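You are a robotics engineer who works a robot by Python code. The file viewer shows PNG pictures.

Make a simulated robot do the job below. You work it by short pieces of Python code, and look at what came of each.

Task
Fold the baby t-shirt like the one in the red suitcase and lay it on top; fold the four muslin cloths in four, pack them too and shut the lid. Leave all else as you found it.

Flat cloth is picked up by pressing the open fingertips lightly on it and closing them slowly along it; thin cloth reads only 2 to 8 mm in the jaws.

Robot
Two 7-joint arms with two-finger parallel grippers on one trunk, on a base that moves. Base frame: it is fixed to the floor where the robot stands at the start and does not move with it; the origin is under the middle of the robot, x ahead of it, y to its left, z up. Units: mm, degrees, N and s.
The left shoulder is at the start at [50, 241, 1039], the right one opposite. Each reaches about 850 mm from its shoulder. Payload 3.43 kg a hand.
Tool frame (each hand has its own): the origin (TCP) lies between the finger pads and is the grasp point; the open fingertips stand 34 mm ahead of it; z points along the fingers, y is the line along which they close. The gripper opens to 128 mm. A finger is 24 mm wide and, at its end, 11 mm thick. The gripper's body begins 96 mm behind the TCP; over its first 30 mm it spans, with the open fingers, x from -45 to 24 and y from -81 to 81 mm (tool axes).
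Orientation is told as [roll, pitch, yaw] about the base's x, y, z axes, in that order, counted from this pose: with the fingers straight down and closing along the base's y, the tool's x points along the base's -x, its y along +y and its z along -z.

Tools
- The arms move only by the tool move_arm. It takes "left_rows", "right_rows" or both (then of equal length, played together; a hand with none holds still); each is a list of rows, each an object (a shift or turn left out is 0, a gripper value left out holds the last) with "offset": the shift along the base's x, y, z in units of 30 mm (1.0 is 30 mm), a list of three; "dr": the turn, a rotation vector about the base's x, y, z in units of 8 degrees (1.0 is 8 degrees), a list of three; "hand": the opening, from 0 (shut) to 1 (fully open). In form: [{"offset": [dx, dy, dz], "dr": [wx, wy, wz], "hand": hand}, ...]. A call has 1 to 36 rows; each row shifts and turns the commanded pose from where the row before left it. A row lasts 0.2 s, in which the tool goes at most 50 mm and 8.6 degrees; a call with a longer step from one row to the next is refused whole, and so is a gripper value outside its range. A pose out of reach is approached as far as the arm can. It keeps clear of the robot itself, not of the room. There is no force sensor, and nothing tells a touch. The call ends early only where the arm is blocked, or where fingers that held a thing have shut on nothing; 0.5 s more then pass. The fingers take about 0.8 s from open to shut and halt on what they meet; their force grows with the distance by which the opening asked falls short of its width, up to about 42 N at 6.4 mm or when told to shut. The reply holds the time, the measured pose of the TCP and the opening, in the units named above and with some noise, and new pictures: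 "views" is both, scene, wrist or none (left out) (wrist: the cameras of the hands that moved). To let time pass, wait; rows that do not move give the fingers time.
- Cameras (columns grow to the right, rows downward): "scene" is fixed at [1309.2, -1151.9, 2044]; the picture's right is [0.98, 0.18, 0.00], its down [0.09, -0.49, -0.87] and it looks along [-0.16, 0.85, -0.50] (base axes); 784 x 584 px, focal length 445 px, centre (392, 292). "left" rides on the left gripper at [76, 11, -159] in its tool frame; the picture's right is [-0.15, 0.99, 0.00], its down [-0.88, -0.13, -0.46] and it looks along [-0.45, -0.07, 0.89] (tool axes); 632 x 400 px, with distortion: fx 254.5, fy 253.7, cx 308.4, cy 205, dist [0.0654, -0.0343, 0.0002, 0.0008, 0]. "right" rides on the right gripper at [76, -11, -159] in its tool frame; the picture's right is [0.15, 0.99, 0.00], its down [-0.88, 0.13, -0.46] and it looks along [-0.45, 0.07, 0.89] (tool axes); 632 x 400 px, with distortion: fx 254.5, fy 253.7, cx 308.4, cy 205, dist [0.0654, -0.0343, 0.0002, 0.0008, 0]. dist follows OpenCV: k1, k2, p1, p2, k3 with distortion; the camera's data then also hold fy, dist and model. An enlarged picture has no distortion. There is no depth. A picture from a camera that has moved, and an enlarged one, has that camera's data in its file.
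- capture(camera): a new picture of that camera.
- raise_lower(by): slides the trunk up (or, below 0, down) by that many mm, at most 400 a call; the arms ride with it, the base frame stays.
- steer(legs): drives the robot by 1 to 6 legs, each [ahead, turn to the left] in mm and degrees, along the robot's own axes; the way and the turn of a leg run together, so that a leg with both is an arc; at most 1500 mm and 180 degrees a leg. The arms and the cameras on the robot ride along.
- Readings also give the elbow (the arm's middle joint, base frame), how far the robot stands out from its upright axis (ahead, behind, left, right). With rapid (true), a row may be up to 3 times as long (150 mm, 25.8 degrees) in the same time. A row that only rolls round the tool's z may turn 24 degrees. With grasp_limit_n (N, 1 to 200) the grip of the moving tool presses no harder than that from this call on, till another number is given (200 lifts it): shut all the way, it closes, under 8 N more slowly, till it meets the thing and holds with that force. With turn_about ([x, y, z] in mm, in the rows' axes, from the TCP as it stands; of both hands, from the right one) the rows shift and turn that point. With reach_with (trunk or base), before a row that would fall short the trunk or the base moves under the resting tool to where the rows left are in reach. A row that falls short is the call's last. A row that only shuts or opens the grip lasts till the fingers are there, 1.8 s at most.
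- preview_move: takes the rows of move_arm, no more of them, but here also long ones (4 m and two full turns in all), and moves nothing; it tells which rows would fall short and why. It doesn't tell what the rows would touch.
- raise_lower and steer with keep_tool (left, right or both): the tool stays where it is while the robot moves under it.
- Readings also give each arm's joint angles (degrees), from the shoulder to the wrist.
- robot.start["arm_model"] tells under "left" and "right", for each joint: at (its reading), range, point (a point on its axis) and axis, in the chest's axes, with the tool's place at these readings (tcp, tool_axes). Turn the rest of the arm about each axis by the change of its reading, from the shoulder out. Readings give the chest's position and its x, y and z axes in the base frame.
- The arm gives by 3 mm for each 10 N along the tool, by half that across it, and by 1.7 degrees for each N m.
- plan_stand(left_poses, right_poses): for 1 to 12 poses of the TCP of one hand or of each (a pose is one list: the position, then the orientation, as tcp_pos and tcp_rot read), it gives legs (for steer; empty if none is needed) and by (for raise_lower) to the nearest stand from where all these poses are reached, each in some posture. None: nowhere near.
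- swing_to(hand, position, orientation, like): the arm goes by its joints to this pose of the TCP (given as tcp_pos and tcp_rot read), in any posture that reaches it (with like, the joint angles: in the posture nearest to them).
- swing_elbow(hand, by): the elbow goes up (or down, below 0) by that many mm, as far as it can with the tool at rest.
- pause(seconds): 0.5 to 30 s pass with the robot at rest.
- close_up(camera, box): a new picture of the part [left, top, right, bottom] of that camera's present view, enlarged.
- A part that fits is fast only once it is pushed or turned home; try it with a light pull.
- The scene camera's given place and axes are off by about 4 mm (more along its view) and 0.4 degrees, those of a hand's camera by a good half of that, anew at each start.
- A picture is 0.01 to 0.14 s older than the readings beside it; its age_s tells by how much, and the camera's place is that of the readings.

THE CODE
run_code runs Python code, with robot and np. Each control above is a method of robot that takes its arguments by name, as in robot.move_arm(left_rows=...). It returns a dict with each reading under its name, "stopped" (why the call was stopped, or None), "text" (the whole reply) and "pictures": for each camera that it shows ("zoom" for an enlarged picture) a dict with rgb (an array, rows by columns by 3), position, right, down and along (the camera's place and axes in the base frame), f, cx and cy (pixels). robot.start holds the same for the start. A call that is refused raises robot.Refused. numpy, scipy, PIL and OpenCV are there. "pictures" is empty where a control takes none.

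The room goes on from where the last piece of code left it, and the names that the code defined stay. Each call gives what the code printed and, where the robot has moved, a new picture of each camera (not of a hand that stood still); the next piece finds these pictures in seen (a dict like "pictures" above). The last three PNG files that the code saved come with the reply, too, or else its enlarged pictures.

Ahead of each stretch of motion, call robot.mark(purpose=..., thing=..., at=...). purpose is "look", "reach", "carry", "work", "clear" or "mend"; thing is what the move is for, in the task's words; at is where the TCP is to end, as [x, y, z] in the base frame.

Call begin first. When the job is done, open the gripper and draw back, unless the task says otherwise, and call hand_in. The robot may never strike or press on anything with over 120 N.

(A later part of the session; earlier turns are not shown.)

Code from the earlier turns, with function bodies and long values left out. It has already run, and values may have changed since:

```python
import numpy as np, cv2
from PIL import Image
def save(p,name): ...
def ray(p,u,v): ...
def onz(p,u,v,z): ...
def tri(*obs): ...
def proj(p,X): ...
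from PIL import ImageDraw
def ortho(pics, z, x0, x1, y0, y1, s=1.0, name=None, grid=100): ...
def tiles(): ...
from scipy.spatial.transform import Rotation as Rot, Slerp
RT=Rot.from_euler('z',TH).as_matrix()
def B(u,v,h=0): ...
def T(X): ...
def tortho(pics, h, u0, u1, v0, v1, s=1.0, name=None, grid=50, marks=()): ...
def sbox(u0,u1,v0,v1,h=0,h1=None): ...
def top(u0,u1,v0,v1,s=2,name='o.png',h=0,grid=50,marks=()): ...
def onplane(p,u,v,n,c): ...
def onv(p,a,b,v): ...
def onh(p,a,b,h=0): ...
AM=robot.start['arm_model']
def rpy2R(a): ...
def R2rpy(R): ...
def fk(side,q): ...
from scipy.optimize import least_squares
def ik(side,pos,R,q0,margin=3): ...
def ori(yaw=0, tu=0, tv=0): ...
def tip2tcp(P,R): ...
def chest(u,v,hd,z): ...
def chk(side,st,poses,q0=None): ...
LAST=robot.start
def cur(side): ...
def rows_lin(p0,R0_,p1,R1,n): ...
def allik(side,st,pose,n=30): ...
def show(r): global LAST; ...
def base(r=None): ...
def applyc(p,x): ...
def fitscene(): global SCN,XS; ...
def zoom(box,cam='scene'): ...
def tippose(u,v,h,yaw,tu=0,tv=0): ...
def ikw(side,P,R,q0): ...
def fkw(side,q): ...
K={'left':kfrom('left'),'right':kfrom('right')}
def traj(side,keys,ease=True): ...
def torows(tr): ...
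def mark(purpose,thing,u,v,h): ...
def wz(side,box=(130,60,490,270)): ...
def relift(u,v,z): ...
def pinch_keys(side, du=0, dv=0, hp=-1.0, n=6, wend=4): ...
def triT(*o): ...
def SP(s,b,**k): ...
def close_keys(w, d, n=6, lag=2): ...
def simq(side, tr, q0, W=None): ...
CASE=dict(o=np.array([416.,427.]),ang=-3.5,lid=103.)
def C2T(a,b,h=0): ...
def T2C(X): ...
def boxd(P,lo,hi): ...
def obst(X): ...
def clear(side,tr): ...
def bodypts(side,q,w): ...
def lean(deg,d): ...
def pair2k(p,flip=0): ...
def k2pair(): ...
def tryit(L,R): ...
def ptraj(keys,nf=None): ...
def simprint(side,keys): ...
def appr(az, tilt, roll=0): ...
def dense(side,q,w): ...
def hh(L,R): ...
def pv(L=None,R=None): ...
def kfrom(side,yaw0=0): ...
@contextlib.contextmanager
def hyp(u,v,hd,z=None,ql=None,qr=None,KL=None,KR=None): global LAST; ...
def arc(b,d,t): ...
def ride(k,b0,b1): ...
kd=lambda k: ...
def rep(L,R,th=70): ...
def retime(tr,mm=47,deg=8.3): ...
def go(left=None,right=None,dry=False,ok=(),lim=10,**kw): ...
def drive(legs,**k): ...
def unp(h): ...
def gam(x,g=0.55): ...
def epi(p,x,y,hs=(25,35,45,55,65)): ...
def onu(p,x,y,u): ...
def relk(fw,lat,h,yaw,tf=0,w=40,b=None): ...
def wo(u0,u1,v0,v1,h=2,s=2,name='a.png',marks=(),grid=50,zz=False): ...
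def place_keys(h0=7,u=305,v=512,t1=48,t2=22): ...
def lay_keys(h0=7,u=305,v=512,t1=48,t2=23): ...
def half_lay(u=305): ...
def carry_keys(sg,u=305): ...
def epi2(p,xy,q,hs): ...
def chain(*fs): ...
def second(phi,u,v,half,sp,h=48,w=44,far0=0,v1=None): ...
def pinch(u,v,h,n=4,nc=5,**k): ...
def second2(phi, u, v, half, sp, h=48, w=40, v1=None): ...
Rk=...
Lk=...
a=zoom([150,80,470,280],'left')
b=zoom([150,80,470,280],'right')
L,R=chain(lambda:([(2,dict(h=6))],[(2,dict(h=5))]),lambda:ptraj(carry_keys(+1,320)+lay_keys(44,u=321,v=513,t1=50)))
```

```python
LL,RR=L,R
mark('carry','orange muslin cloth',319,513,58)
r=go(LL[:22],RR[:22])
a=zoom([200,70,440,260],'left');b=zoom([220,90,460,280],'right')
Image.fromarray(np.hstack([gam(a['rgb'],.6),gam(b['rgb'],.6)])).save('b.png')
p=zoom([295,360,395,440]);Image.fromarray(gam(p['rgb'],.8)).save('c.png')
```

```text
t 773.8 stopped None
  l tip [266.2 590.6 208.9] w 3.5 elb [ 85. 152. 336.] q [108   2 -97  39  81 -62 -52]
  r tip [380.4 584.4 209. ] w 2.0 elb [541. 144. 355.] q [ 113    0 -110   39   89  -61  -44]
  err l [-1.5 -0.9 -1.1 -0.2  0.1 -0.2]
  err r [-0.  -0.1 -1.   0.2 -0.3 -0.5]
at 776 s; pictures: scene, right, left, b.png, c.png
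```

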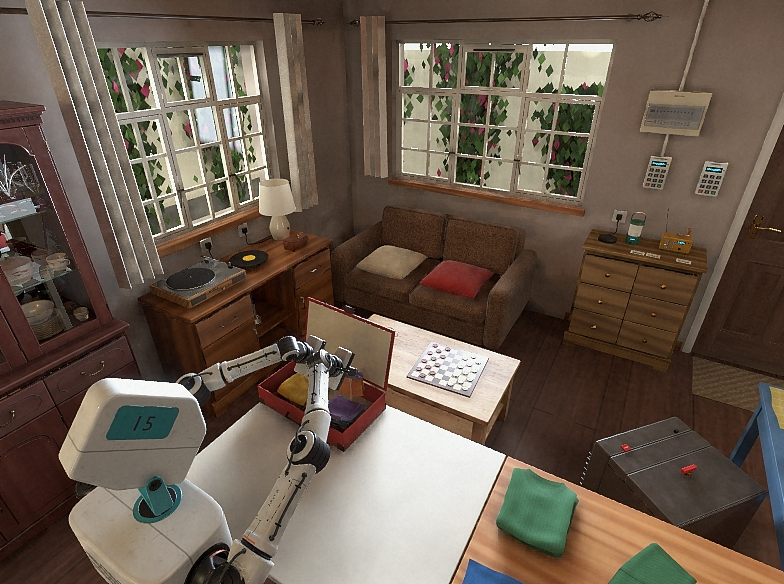

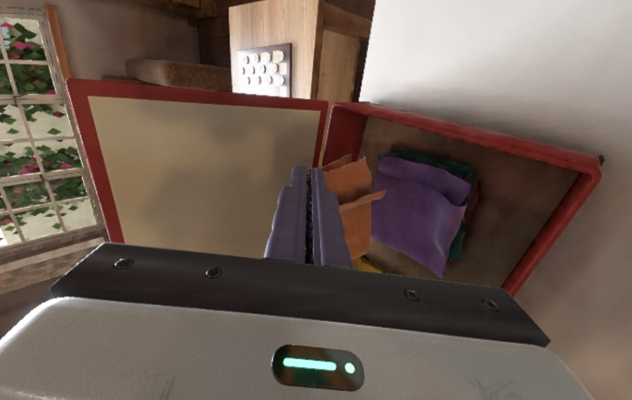

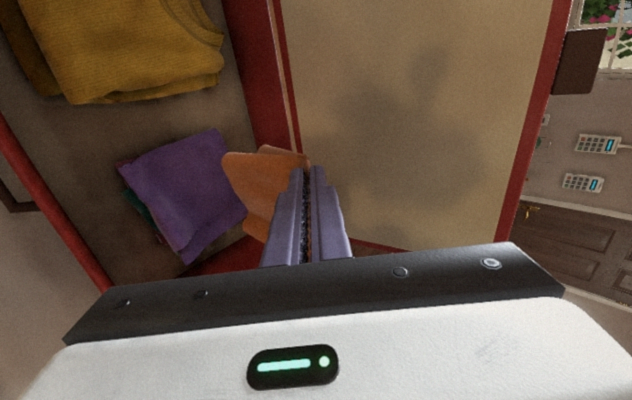

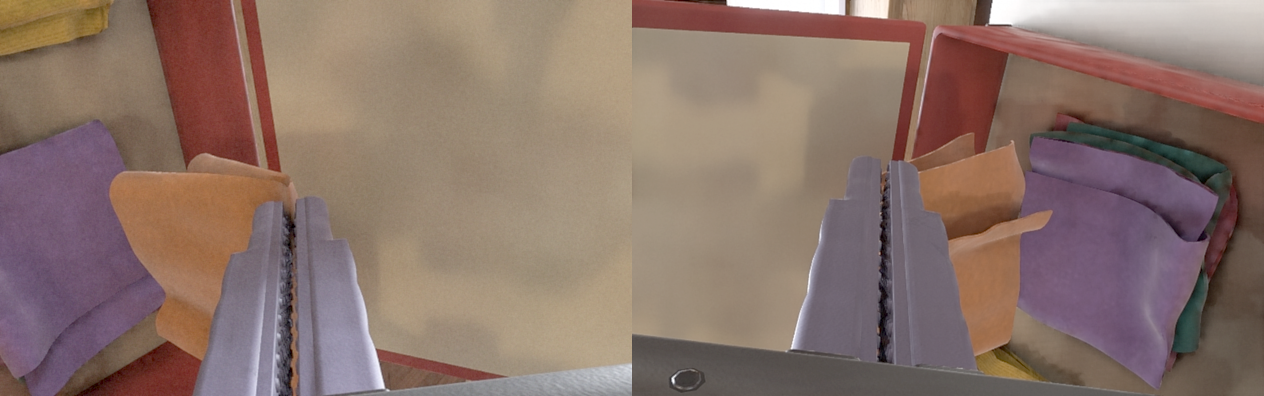

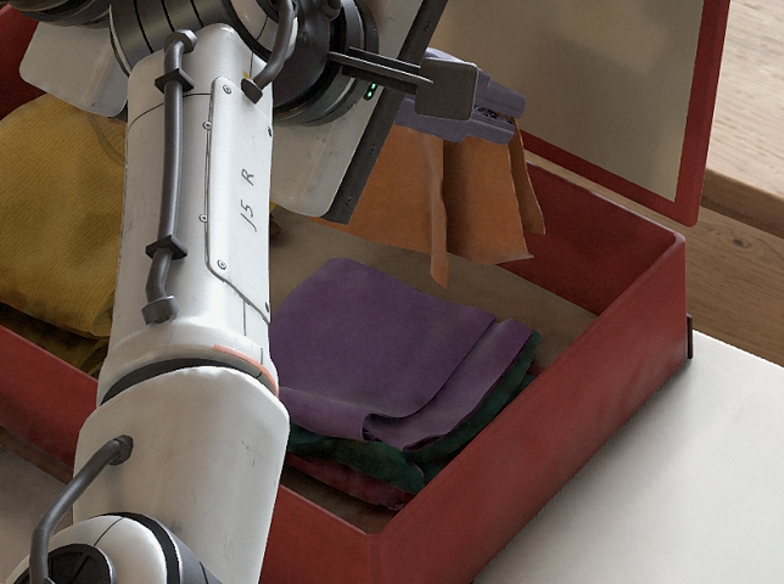

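```python
u,v,h0=321,513,44
L,R=ptraj([(4,dict(u=u+14,v=v+110,h=128+h0,tilt=50)),(3,dict(u=u+11,v=v+80,h=98+h0,tilt=44)),(3,dict(u=u+4,v=v+40,h=55+h0,tilt=32)),(4,dict(u=u-4,v=v,h=15+h0,tilt=23)),(2,dict(w=16,dh=3)),(1,dict(dh=1)),(5,dict(v=v-20,h=130,tilt=23))])
rep(L,R)
r=go(L,R)
ps=wo(160,440,440,700,h=52,s=2.6)
a=zoom([250,60,500,260],'left');b=zoom([130,60,380,260],'right')
Image.fromarray(np.hstack([gam(a['rgb'],.6),gam(b['rgb'],.6)])).save('b.png')
p=zoom([310,380,390,440]);Image.fromarray(gam(p['rgb'],.7)).save('c.png')
```

```text
left {'wall': (31, 'finger', 16), 'handle': (54, 'finger', 16)} err 0 minq2 -4 [106.   5. -95.  46.  91. -80. -53.] [ 69. 155. 326.] [261. 496. 130.  -4.   3.  23.  16.]
right {'wall': (24, 'finger', 10)} err 0 minq2 -1 [ 111.    3. -106.   46.  100.  -77.  -44.] [557. 148. 347.] [373. 490. 130. 176.  -0.  23.  16.]
gap [29 29 29 28 28 29 29 29 29 29 29 29 29 29 29 29 29 29 29 29 29 29 29]
left clearance {'wall': (31, 'finger', 16)} end q [106.   5. -95.  46.  91. -80. -53.] elb [ 69. 155. 326.] ikerr 0
right clearance {'wall': (24, 'finger', 10)} end q [ 111.    3. -106.   46.  100.  -77.  -44.] elb [557. 148. 347.] ikerr 0
t 781.1 stopped None
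  l tip [260.  495.4 128.9] w 16.5 elb [ 66. 155. 327.] q [107   6 -96  46  92 -80 -52]
  r tip [373.3 490.  129.3] w 15.7 elb [556. 147. 347.] q [ 111    3 -106   46  100  -77  -44]
  err l [-0.6 -1.  -1.1 -0.1  0.1 -0. ]
  err r [-0.1  0.5 -0.7 -0.1 -0.  -0.1]
at 781 s; pictures: scene, right, left, a.png, b.png, c.png
```

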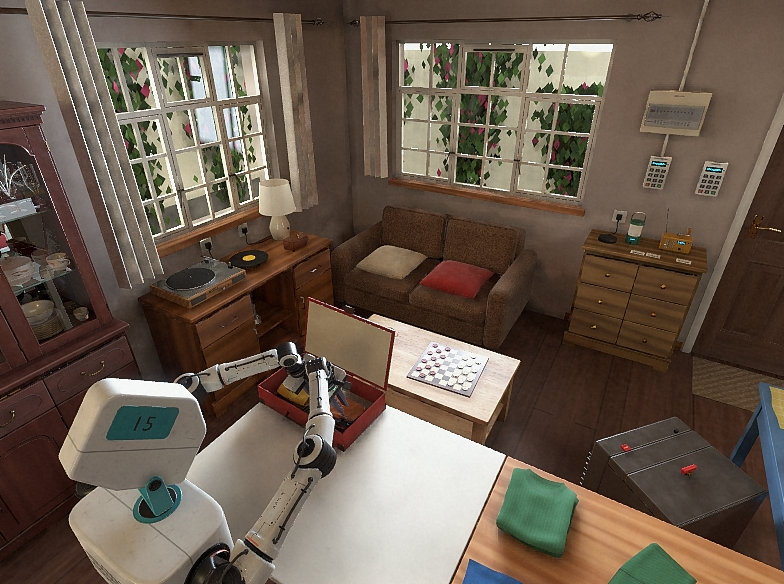

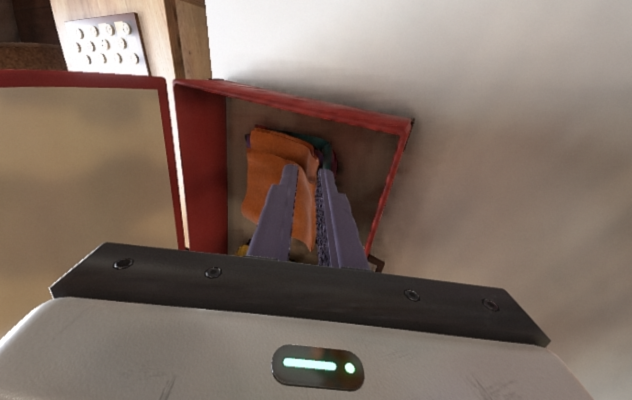

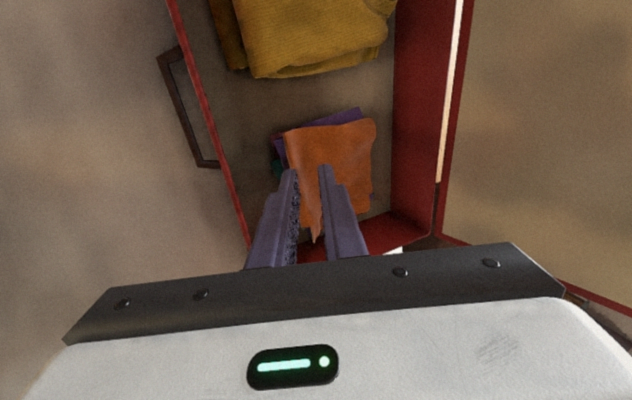

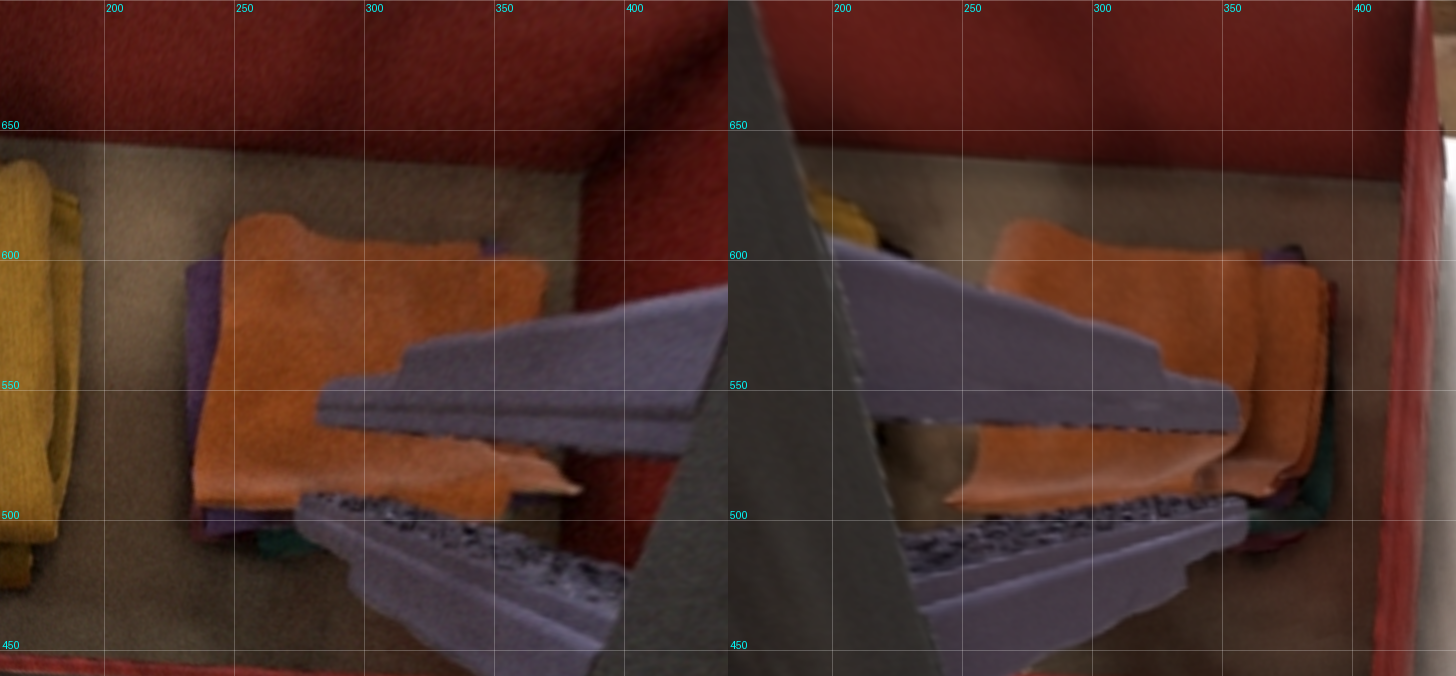

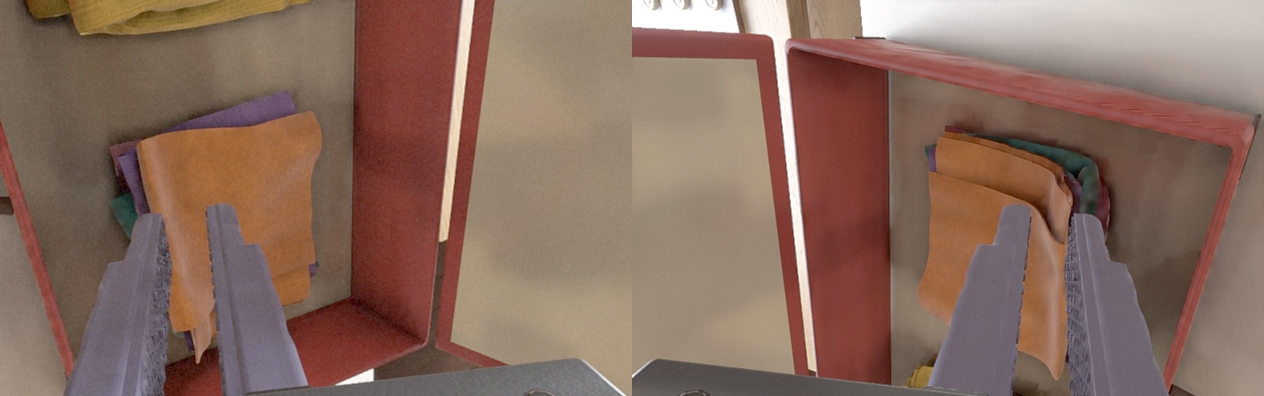

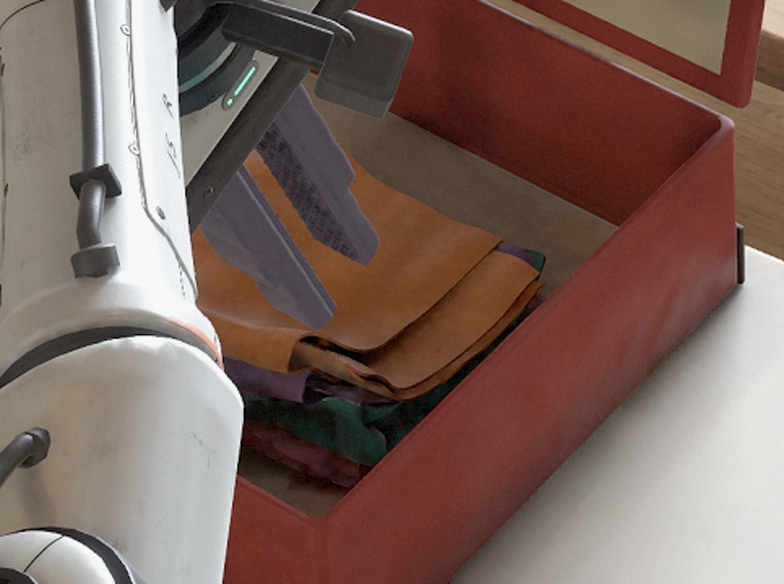

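```python
pz=zoom([290,285,410,420]);Image.fromarray(gam(pz['rgb'],.7)).save('a.png')
pl=robot.capture(camera='left')['pictures']['left'];pr=robot.capture(camera='right')['pictures']['right']
Image.fromarray(np.hstack([cv2.resize(gam(x['rgb'],.7),None,fx=1.5,fy=1.5,interpolation=cv2.INTER_CUBIC) for x in (pl,pr)])).save('b.png')
print(CASE,robot.start['stands out'],LAST['stands out'],base())
```

```text
{'o': array([416., 427.]), 'ang': -3.5, 'lid': 103.0} [480.0, 280.0, 360.0, 600.0] [710.0, 280.0, 320.0, 310.0] (np.float64(318.87768463261403), np.float64(-193.40091065799845), np.float64(89.88521415925827), 1039.5)
at 781 s; pictures: a.png, b.png
```

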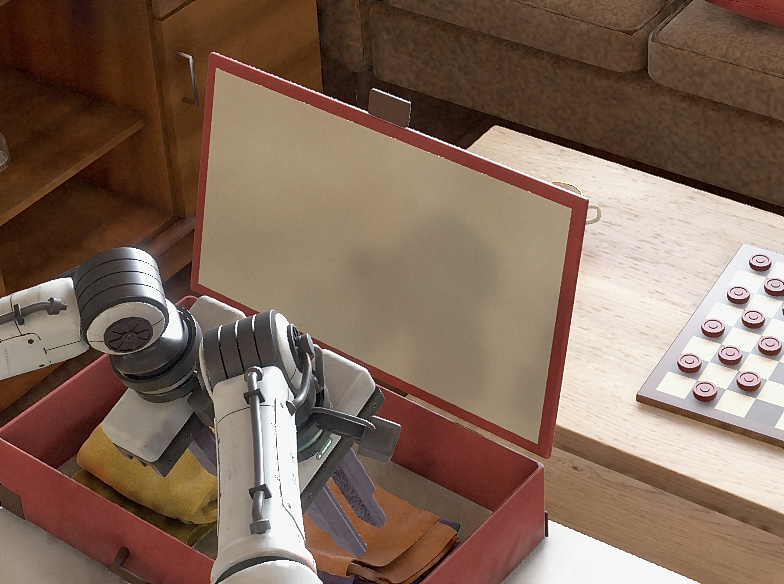

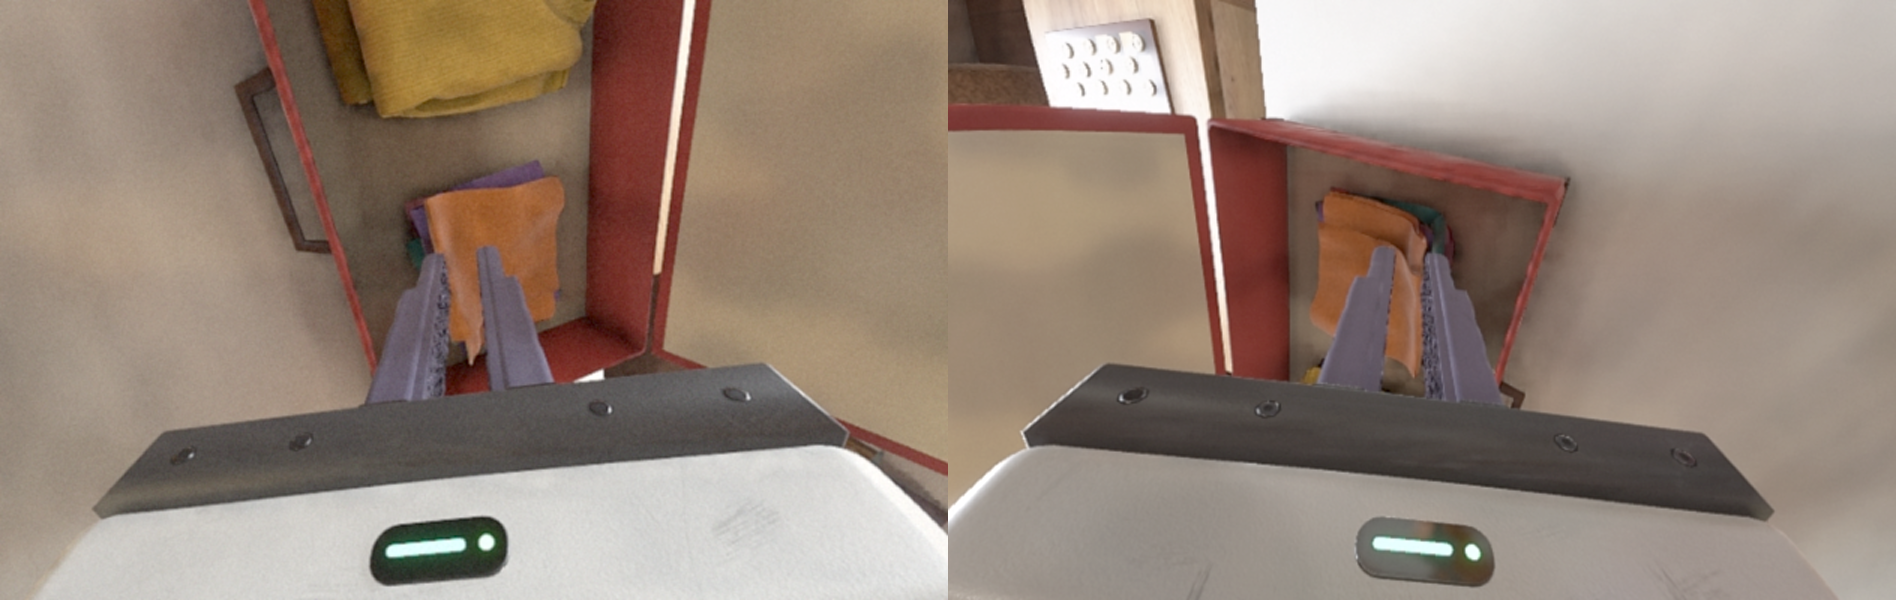

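```python
print('lid bottom right',triT((pz,546,457),(pl,437,233),(pr,165,79)))
print('rim rear right',triT((pz,543,462),(pl,431,234),(pr,174,81)))
print('rim front right',triT((pr,410,120),(pr,410,120)) if 0 else onh(pr,409,121,87))
def C2T(c):
    a=np.radians(CASE['ang']);M=np.array([[np.cos(a),-np.sin(a)],[np.sin(a),np.cos(a)]]);c=np.array(c,float)
    return np.r_[M@c[:2]+CASE['o'],c[2]]
def lidp(x,r,t,th,hy=254,hz=87):
    a=np.radians(th);return C2T([x,hy-r*np.cos(a)+t*np.sin(a),hz+r*np.sin(a)+t*np.cos(a)])
obs=[((0,0),(546,457)),((0,1),(583,200)),((1,1),(210,55)),((1,0),(191,288))]
def res(p):
    th,r0,r1,x0,x1,hy=p
    return np.concatenate([proj(pz,B(*lidp(x1 if a else x0,r1 if b else r0,0,th,hy))[None])[0]-px for (a,b),px in obs]+[[(hy-254)*.3]])
s=least_squares(res,[103,5,256,0,-426,254]);print(s.x,s.fun.round(1))
print('rim front left',onh(pz,0,432,87),T2C(onh(pz,0,432,87)[None]))
```

```text
lid bottom right (array([428.8, 682.8,  85.6]), [1.7, 2.1, 2.8])
rim rear right (array([428.5, 675.8,  82.7]), [2.3, 1.3, 3.5])
rim front right [424.8 427.6  87. ]
[ 103.8    0.5  244.7   -3.8 -428.3  254. ] [-0.3 -0.5  0.4  0.3 -0.3 -0.3  0.2  0.5 -0. ]
rim front left [ -4.7 460.9  87. ] [[-422.     8.1   87. ]]
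at 781 s; pictures: none, as the robot has not moved
```

```python
LID=dict(x=-428.,hy=254.,hz=86.,t=4.)
def lidpose(th,r,xin,cam=1,gam_=0,roll=0,dn=0):
    a=np.radians(CASE['ang']);ex=np.array([np.cos(a),np.sin(a),0]);ey=np.array([-np.sin(a),np.cos(a),0]);ez=np.array([0,0,1.])
    t=np.radians(th);er=-np.cos(t)*ey+np.sin(t)*ez;en=np.sin(t)*ey+np.cos(t)*ez
    tip=lidp(LID['x']+xin,r,LID['t']+dn,th,LID['hy'],LID['hz'])
    t=np.radians(th+roll);er=-np.cos(t)*ey+np.sin(t)*ez
    g=np.radians(gam_);z=np.cos(g)*ex-np.sin(g)*er;x=cam*(np.cos(g)*er+np.sin(g)*ex);y=np.cross(z,x)
    R=RT@np.stack([x,y,z],1);return tip2tcp(B(*tip),R),R
rg=np.array(AM['left']['range'])
def follow(side,poses,q0):
    q=np.array(q0,float);o=[]
    for P,R in poses:
        q,e=ikw(side,P,R,q);o.append((q.copy(),e))
    return np.array([x[0] for x in o]),np.array([x[1] for x in o])
out=[]
seeds=[[120,30,-100,90,100,-80,0],[60,40,-60,90,60,-40,0],[40,30,-40,100,0,0,0],[100,50,-90,90,-80,50,0]]
for b in [(-370,260,90),(-370,200,90),(-370,330,90),(-370,230,70),(-400,260,60),(-340,200,75),(-450,300,45)]:
    with hyp(*b):
        for cam in (1,-1):
            for g in (0,20,35):
                ps_=[lidpose(th,205,18,cam,g) for th in np.linspace(104,4,11)]
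                for sd in seeds:
                    q,e=follow('left',ps_,sd)
                    if e.max()<1:
                        out.append((np.minimum(q-rg[:,0],rg[:,1]-q).min().round(),b,cam,g,q[0].round(),q[-1].round(),T(fkw('left',q[0])[2][3]).round()))
out.sort(key=lambda x:-x[0])
for o in out[:25]:print(o)
```

```text
(np.float64(27.0), (-370, 230, 70), -1, 0, array([ 73.,   4., -47.,  65., 103., -39., -30.]), array([ 50.,  12., -78., 110.,   4., -21., -39.]), array([-484.,  644.,  160.]))
(np.float64(26.0), (-400, 260, 60), -1, 0, array([ 70.,  17., -49.,  81.,  89., -31., -10.]), array([ 51.,  15., -80., 115., -14., -31., -21.]), array([-505.,  710.,  149.]))
(np.float64(26.0), (-400, 260, 60), -1, 0, array([ 114.,   21., -119.,   81.,   73.,   19.,   55.]), array([ 59.,  16., -88., 115., -21., -34.,  -6.]), array([-530.,  709.,  350.]))
(np.float64(24.0), (-340, 200, 75), -1, 0, array([ 90.,   7., -80.,  53., -18.,  33., 119.]), array([  97.,    6., -123.,  108.,  -55.,  -39.,   63.]), array([-495.,  614.,  244.]))
(np.float64(23.0), (-450, 300, 45), -1, 0, array([ 86.,  40., -76.,  96.,  54., -14.,  47.]), array([  73.,   17., -102.,  117.,  -27.,  -55.,   13.]), array([-537.,  812.,  225.]))
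(np.float64(23.0), (-450, 300, 45), -1, 0, array([ 66.,  31., -47.,  96.,  63., -30.,  20.]), array([ 57.,  18., -86., 117., -25., -48.,  -6.]), array([-507.,  789.,  140.]))
(np.float64(23.0), (-450, 300, 45), -1, 0, array([ 73.,  35., -58.,  96.,  62., -23.,  29.]), array([ 63.,  18., -92., 117., -26., -50.,   1.]), array([-522.,  803.,  173.]))
(np.float64(22.0), (-370, 230, 70), -1, 20, array([ 89.,  -1., -50.,  46., 103., -60., -26.]), array([  75.,    0., -105.,  115.,  -22.,  -64.,   10.]), array([-452.,  642.,  248.]))
(np.float64(22.0), (-340, 200, 75), -1, 0, array([ 75.,  -1., -44.,  53., 111., -45., -41.]), array([ 51.,  14., -77., 108.,  24., -14., -57.]), array([-461.,  598.,  175.]))
(np.float64(20.0), (-370, 230, 70), -1, 0, array([ 115.,    7., -127.,   65.,   65.,   33.,   73.]), array([ 54.,  13., -82., 110.,  -5., -21., -25.]), array([-500.,  636.,  357.]))
(np.float64(20.0), (-400, 260, 60), -1, 20, array([ 85.,  12., -51.,  66.,  94., -55.,  -9.]), array([  82.,   -3., -110.,  116.,  -18.,  -78.,   18.]), array([-474.,  714.,  224.]))
(np.float64(20.0), (-340, 200, 75), 1, 0, array([ 88.,   6., -75.,  53., -26.,  34., -57.]), array([ 102.,    3., -127.,  108.,  -55.,  -44., -112.]), array([-493.,  614.,  234.]))
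(np.float64(18.0), (-450, 300, 45), -1, 20, array([ 81.,  27., -50.,  84.,  81., -54.,  10.]), array([  87.,   -5., -113.,  113.,  -10.,  -91.,   24.]), array([-478.,  796.,  208.]))
(np.float64(17.0), (-370, 230, 70), -1, 0, array([ 92.,  13., -84.,  65., -17.,  22., 121.]), array([ 105.,   -3., -130.,  110.,  -44.,  -52.,   64.]), array([-521.,  664.,  251.]))
(np.float64(17.0), (-340, 200, 75), -1, 0, array([ 112.,    1., -130.,   53.,   59.,   42.,   82.]), array([ 56.,  15., -82., 108.,   7., -13., -35.]), array([-473.,  590.,  344.]))
(np.float64(16.0), (-370, 230, 70), -1, 20, array([ 96.,   3., -71.,  46., 126., -52., -30.]), array([  94.,   -7., -118.,  115.,  -17.,  -72.,   33.]), array([-470.,  647.,  281.]))
(np.float64(16.0), (-340, 200, 75), 1, 0, array([ 86.,   5., -70.,  53., -34.,  35., -54.]), array([ 106.,   -1., -131.,  108.,  -54.,  -48., -108.]), array([-490.,  613.,  223.]))
(np.float64(15.0), (-370, 230, 70), -1, 20, array([ 97.,   3., -73.,  46., 128., -51., -31.]), array([  96.,   -8., -119.,  115.,  -17.,  -72.,   34.]), array([-472.,  647.,  285.]))
(np.float64(15.0), (-340, 200, 75), -1, 20, array([ 99.,  -8., -67.,  25., 130., -62., -43.]), array([  84.,    2., -111.,  116.,  -23.,  -60.,   22.]), array([-424.,  585.,  293.]))
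(np.float64(15.0), (-340, 200, 75), -1, 20, array([ 99.,  -8., -71.,  25., 135., -62., -44.]), array([  85.,    1., -112.,  116.,  -23.,  -61.,   23.]), array([-425.,  585.,  296.]))
(np.float64(15.0), (-450, 300, 45), -1, 20, array([ 88.,  31., -61.,  84.,  89., -47.,  11.]), array([  95.,   -8., -118.,  113.,   -4.,  -93.,   33.]), array([-495.,  803.,  239.]))
(np.float64(14.0), (-370, 230, 70), 1, 0, array([ 90.,  13., -81.,  65., -24.,  23., -54.]), array([ 109.,   -6., -133.,  110.,  -44.,  -56., -112.]), array([-520.,  664.,  242.]))
(np.float64(13.0), (-340, 200, 75), -1, 20, array([ 95., -10., -47.,  25., 109., -66., -41.]), array([ 66.,   7., -98., 116., -23., -53.,   1.]), array([-415.,  583.,  279.]))
(np.float64(13.0), (-450, 300, 45), 1, 0, array([101.,  40., -97.,  96.,   2.,  -7., -70.]), array([ 109.,   -3., -134.,  117.,  -21.,  -73., -124.]), array([-543.,  810.,  285.]))
(np.float64(11.0), (-400, 260, 60), 1, 0, array([ 96.,  26., -91.,  81., -13.,   9., -58.]), array([ 112.,   -7., -136.,  115.,  -32.,  -65., -116.]), array([-541.,  730.,  268.]))
at 781 s; pictures: none, as the robot has not moved
```

```python
legs=[[-400,-90],[-465,0],[0,92],[555,0],[150,-30]]
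b=base()[:3]
for d,t in legs:b=arc(b,d,t);print(np.round(b))
bF=b
kl=relk(350,130,215,-55,tf=10,w=36);kr=relk(285,-300,190,90,tf=0,w=90)
print(kl,kr)
Lk=[(3,dict(dv=-45,h=160,du=-6)),(9,kl)];Rk=[(3,dict(dv=-45,h=160,du=12)),(9,kr)]
L=traj('left',Lk);R=traj('right',Rk);qs=rep(L,R);pv(L,R)
KL=ride(L[-1],base(),bF);KR=ride(R[-1],base(),bF);print(KL.round(),KR.round())
def interp(P0,R0_,P1,R1,n,ease=True):
    w=Rot.from_matrix(R1@R0_.T).as_rotvec();s=np.linspace(0,1,n+1)[1:]
    if ease:s=.5*s+.5*s*s*(3-2*s)
    return [(P0+(P1-P0)*x,Rot.from_rotvec(w*x).as_matrix()@R0_) for x in s]
with hyp(*bF,ql=qs[0],qr=qs[1],KL=KL,KR=KR):
    P0,R0_=tippose(*KL[:6]);ap=interp(P0,R0_,*lidpose(104,205,-50,-1),14)
    ps_=ap+[lidpose(104,205,18,-1)]+[lidpose(th,205,18,-1) for th in np.linspace(104,3,15)]
    q,e=follow('left',ps_,qs[0]);print(q[::3].round(),e.max())
    print([T(fkw('left',x)[2][3]).round() for x in q[::5]])
```

```text
[  64. -448.   -0.]
[-401. -447.   -0.]
[-401. -447.   92.]
[-420.  108.   92.]
[-386.  253.   62.]
{'u': np.float64(189.57913184531694), 'v': np.float64(156.8588276036387), 'h': 215, 'yaw': np.float64(34.88521415925827), 'tu': np.float64(0.020033895154867445), 'tv': np.float64(9.99997993213211), 'w': 36} {'u': np.float64(619.448048608491), 'v': np.float64(90.99750055312066), 'h': 190, 'yaw': np.float64(179.88521415925828), 'tu': np.float64(0.0), 'tv': np.float64(0.0), 'w': 90}
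left {'wall': (50, 'finger', 0)} err 0 minq2 5 [ 130.   38.  -86.  114.  121. -100.   25.] [-96.  53. 406.] [190. 157. 215.  35.   0.  10.  36.]
right {'wall': (45, 'finger', 0)} err 0 minq2 3 [ 142.   70. -101.  123.  127. -112.  -31.] [845. -65. 336.] [619.  91. 190. 180.   0.   0.  90.]
gap [ 29  32  39  47  63  90 126 166 209 247 279 304 319]
idx [ 1  2  3  4  5  6  7  8  9 10 11 12]
every row is in reach
left {'wall': (50, 'finger', 0)} ikerr 0.0 q [ 130.   38.  -86.  114.  121. -100.   25.]
right {'wall': (45, 'finger', 0)} ikerr 0.0 q [ 142.   70. -101.  123.  127. -112.  -31.]
[-336.  622.  215.    7.    5.    9.   36.] [ 13. 363. 190. 152.   0.   0.  90.]
[[129.  39. -85. 113. 120. -98.  24.]
 [123.  43. -83. 111. 114. -83.  20.]
 [112.  47. -81. 109. 107. -61.  14.]
 [ 98.  45. -78. 104. 105. -36.   6.]
 [ 83.  37. -70.  94. 113. -22. -13.]
 [ 81.  22. -68.  79. 114. -20. -20.]
 [ 87.  26. -77.  96.  68. -12.  13.]
 [ 76.  22. -70. 109.  36. -25.  14.]
 [ 69.  19. -74. 117.  14. -32.   6.]
 [ 62.  17. -82. 118.  -6. -33.  -4.]] 0.26667480660945636
[array([-641.,  667.,  401.]), array([-663.,  689.,  343.]), array([-636.,  714.,  257.]), array([-527.,  715.,  201.]), array([-533.,  714.,  192.]), array([-513.,  692.,  125.])]
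at 781 s; pictures: scene
```

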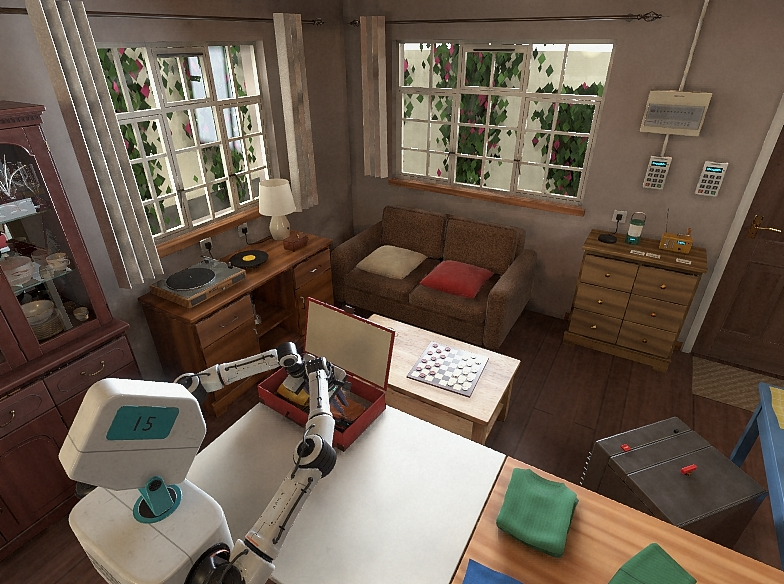

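```python
kr=relk(295,-300,160,90,tf=8,w=90)
Rk=[(3,dict(dv=-45,h=158,du=12)),(9,kr)]
mark('clear','muslin cloths',400,130,190)
r=go(Lk,Rk)
pz=zoom([250,360,400,460]);Image.fromarray(gam(pz['rgb'],.7)).save('a.png')
print(r['stands out'])
```

```text
t 784.7 stopped None
  l tip [189.2 156.2 214.4] w 36.5 elb [-98.  52. 408.] q [ 130   38  -87  114  122 -100   25]
  r tip [620.3 101.3 158.9] w 89.6 elb [857. -83. 311.] q [ 141   76 -100  132  120 -106  -31]
  err l [-0.4 -0.7 -0.6  0.1  0.2 -0.1]
  err r [ 0.8  0.3 -1.1 -0.1 -0.3 -0.1]
[390.0, 280.0, 480.0, 600.0]
at 785 s; pictures: scene, right, left, a.png
```

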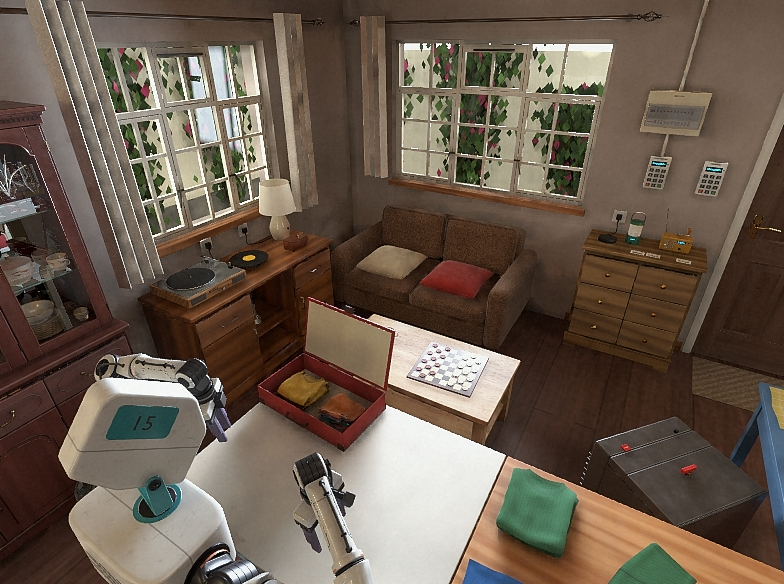

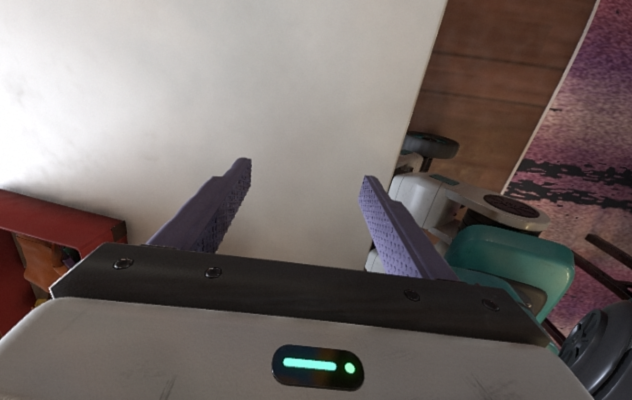

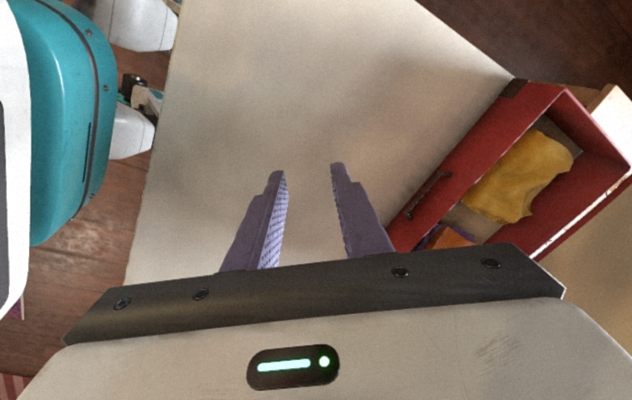

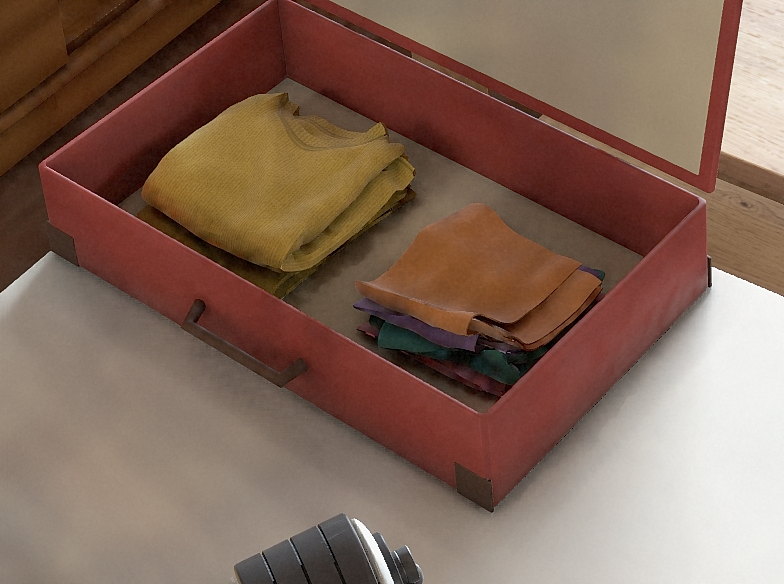

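```python
legs=[[-315,-90],[-515,0],[0,92],[500,0],[150,-30]]
b=base()[:3]
for d,t in legs:b=arc(b,d,t);print(np.round(b))
robot.mark(purpose='reach',thing='suitcase lid',at=[float(x) for x in lidpose(104,205,18,-1)[0]])
r=drive(legs)
print(r['stopped'])
```

```text
[ 118. -394.   -0.]
[-397. -393.   -0.]
[-397. -393.   92.]
[-413.  107.   92.]
[-380.  252.   62.]
t 799.7 stopped None
  l tip [-309.9  613.6  213.9] w 36.5 elb [-610.  662.  407.] q [ 130   38  -86  114  121 -100   24]
  r tip [ 40.4 355.7 159.5] w 89.6 elb [157.  80. 311.] q [ 141   76 -100  132  120 -106  -31]
base [-366.4  244.6   60.7 1040.8]
left [-309.9  613.6  213.9    5.8    4.8    8.5   36. ]
right [ 40.4 355.7 159.5 150.7   3.6   7.   90. ]
None
at 800 s; pictures: scene, right, left
```

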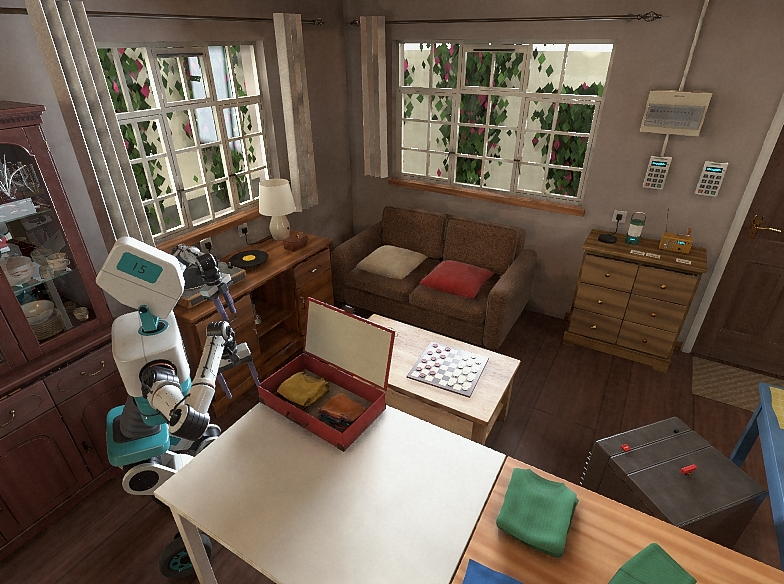

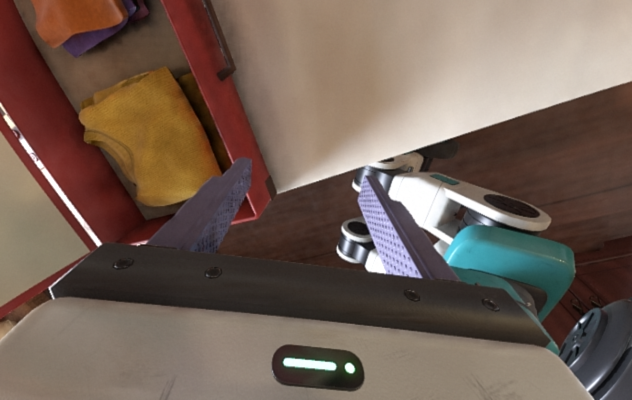

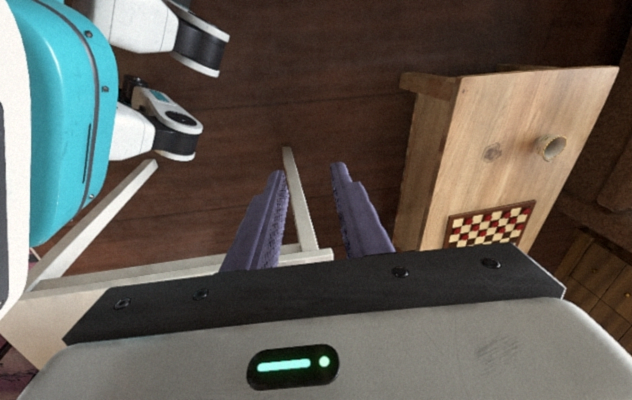

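```python
def prow(poses,P0,R0_,w):
    rows=[];w=np.broadcast_to(w,(len(poses),))
    for (P,R),x in zip(poses,w):
        rows.append(dict(offset=[float(a) for a in (P-P0)/30],dr=[float(a) for a in Rot.from_matrix(R@R0_.T).as_rotvec(degrees=True)/8],hand=float(x/128)));P0,R0_=P,R
    return rows
CMD=tippose(*K['left'][:6])
ap=interp(*CMD,*lidpose(104,205,-45,-1),15)
arc_=[lidpose(104,205,18,-1)]+[lidpose(th,205,18,-1) for th in np.linspace(104,3,17)]
q,e=follow('left',ap+arc_,LAST['left_joint angles']);print(q[::3].round(),e.max())
for i in range(0,len(q),4):
    P,r_,nm=bodypts('left',q[i],36);Q,s_,_=bodypts('right',LAST['right_joint angles'],90)
    print(i,T(fkw('left',q[i])[2][3]).round(),'gap',round((np.linalg.norm(P[:,None]-Q[None],axis=2)-r_[:,None]-s_[None]).min()),'table',round((boxd(P,[-10,-10,-40],[2000,700,0])-r_).min()))
rows=prow(ap+arc_,*CMD,36);print(max(np.linalg.norm(x['dr'])*8 for x in rows[:15]),max(np.linalg.norm(x['offset'])*30 for x in rows[:15]))
print(robot.preview_move(left_rows=rows)['text'])
pr=robot.capture(camera='right')['pictures']['right'];tortho(pr,85,-80,260,400,740,2.2,'a.png',marks=[C2T([-426,0,0]),C2T([-426,252,0])])
```

```text
[[ 129.   39.  -86.  114.  120.  -97.   24.]
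 [ 124.   44.  -84.  112.  115.  -85.   19.]
 [ 114.   49.  -82.  111.  109.  -65.   14.]
 [ 101.   49.  -79.  106.  107.  -42.    6.]
 [  87.   44.  -73.   98.  113.  -25.   -9.]
 [  81.   28.  -68.   83.  116.  -20.  -21.]
 [  89.   31.  -80.   93.  105.  -10.  -13.]
 [ 123.   25. -122.  106.  124.   23.  -25.]
 [ 132.   14. -133.  116.  137.   40.  -48.]
 [ 133.    2. -138.  122.  144.   56.  -69.]
 [ 129.  -11. -144.  122.  148.   71.  -88.]] 0.29904713395084265
0 [-615.  664.  402.] gap 314 table 347
4 [-639.  679.  361.] gap 324 table 309
8 [-647.  695.  302.] gap 313 table 274
12 [-612.  711.  234.] gap 318 table 273
16 [-527.  713.  203.] gap 307 table 244
20 [-540.  691.  363.] gap 220 table 245
24 [-492.  642.  434.] gap 150 table 215
28 [-413.  603.  437.] gap 104 table 151
32 [-360.  615.  367.] gap 101 table 66
7.207871809119863 24.137277252873435
every row is in reach
at 800 s; pictures: scene, a.png
```

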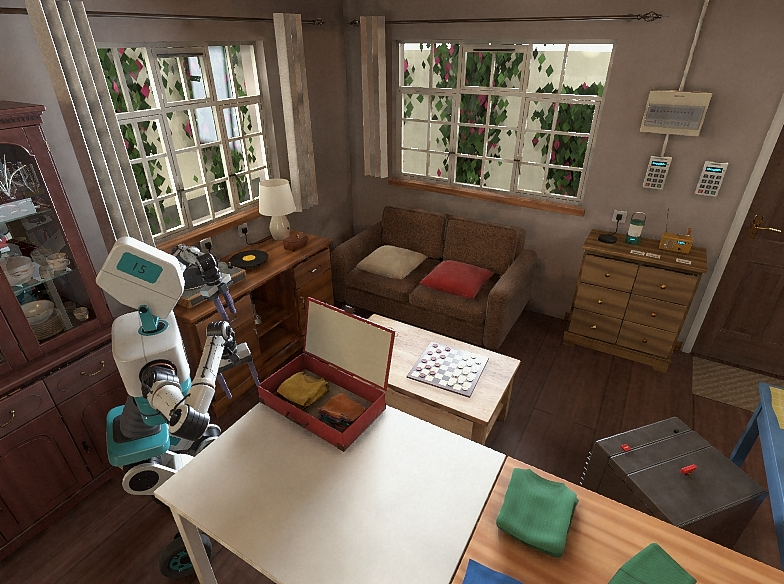

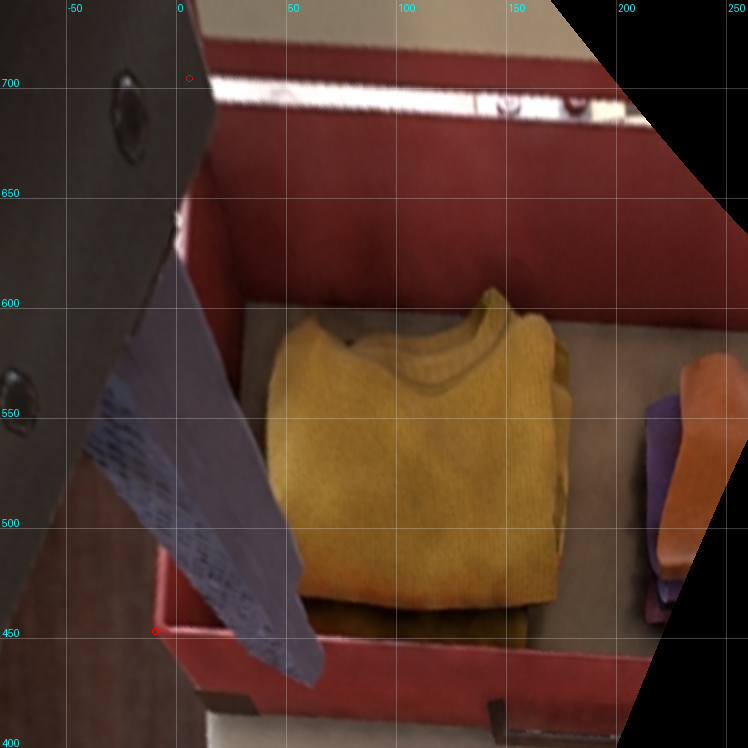

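```python
def run(poses,w,**kw):
    global CMD
    rows=prow(poses,*CMD,w)
    assert max(np.linalg.norm(x['dr'])*8 for x in rows)<8.6 and max(np.linalg.norm(x['offset'])*30 for x in rows)<50
    r=robot.move_arm(left_rows=rows,**kw);show(r);CMD=poses[-1]
    P,R=cur('left');print('err',(T(P+34*R[:,2])-T(CMD[0]+34*CMD[1][:,2])).round(1),Rot.from_matrix(R@CMD[1].T).as_rotvec(degrees=True).round(1))
    if r['stopped']:CMD=(P,R);print(r['stopped'])
    return r
robot.mark(purpose='reach',thing='suitcase lid',at=[float(x) for x in lidpose(104,205,18,-1)[0]])
r=run(ap,36)
pl=robot.capture(camera='left')['pictures']['left']
def overlay(p,pts,name,sc=2,g=.7):
    im=Image.fromarray(cv2.resize(gam(p['rgb'],g),None,fx=sc,fy=sc,interpolation=cv2.INTER_CUBIC));d=ImageDraw.Draw(im)
    for x,y in proj(p,np.array([B(*q) for q in pts]))*sc:d.ellipse([x-3,y-3,x+3,y+3],outline=(0,255,0))
    im.save(name)
pts=[lidp(-428,rr,t,104,254,86) for rr in (5,100,160,205,245) for t in (0,8)]+[lidp(-4,245,t,104,254,86) for t in (0,8)]
overlay(pl,pts,'a.png')
a=zoom([250,110,370,260],'left');overlay(a,pts,'b.png',sc=2)
```

```text
t 803.1 stopped None
  l tip [-37.1 763.2 283.7] w 36.5 elb [-585.  712.  193.] q [ 77  38 -64  93 117 -23 -21]
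  r tip [ 40.4 356.  159.6] w 89.6 elb [157.  80. 312.] q [ 141   76 -100  132  120 -106  -31]
err [ 0.2  0.4 -0.3] [ 0.2  0.2 -0.1]
at 803 s; pictures: scene, left, a.png, b.png
```

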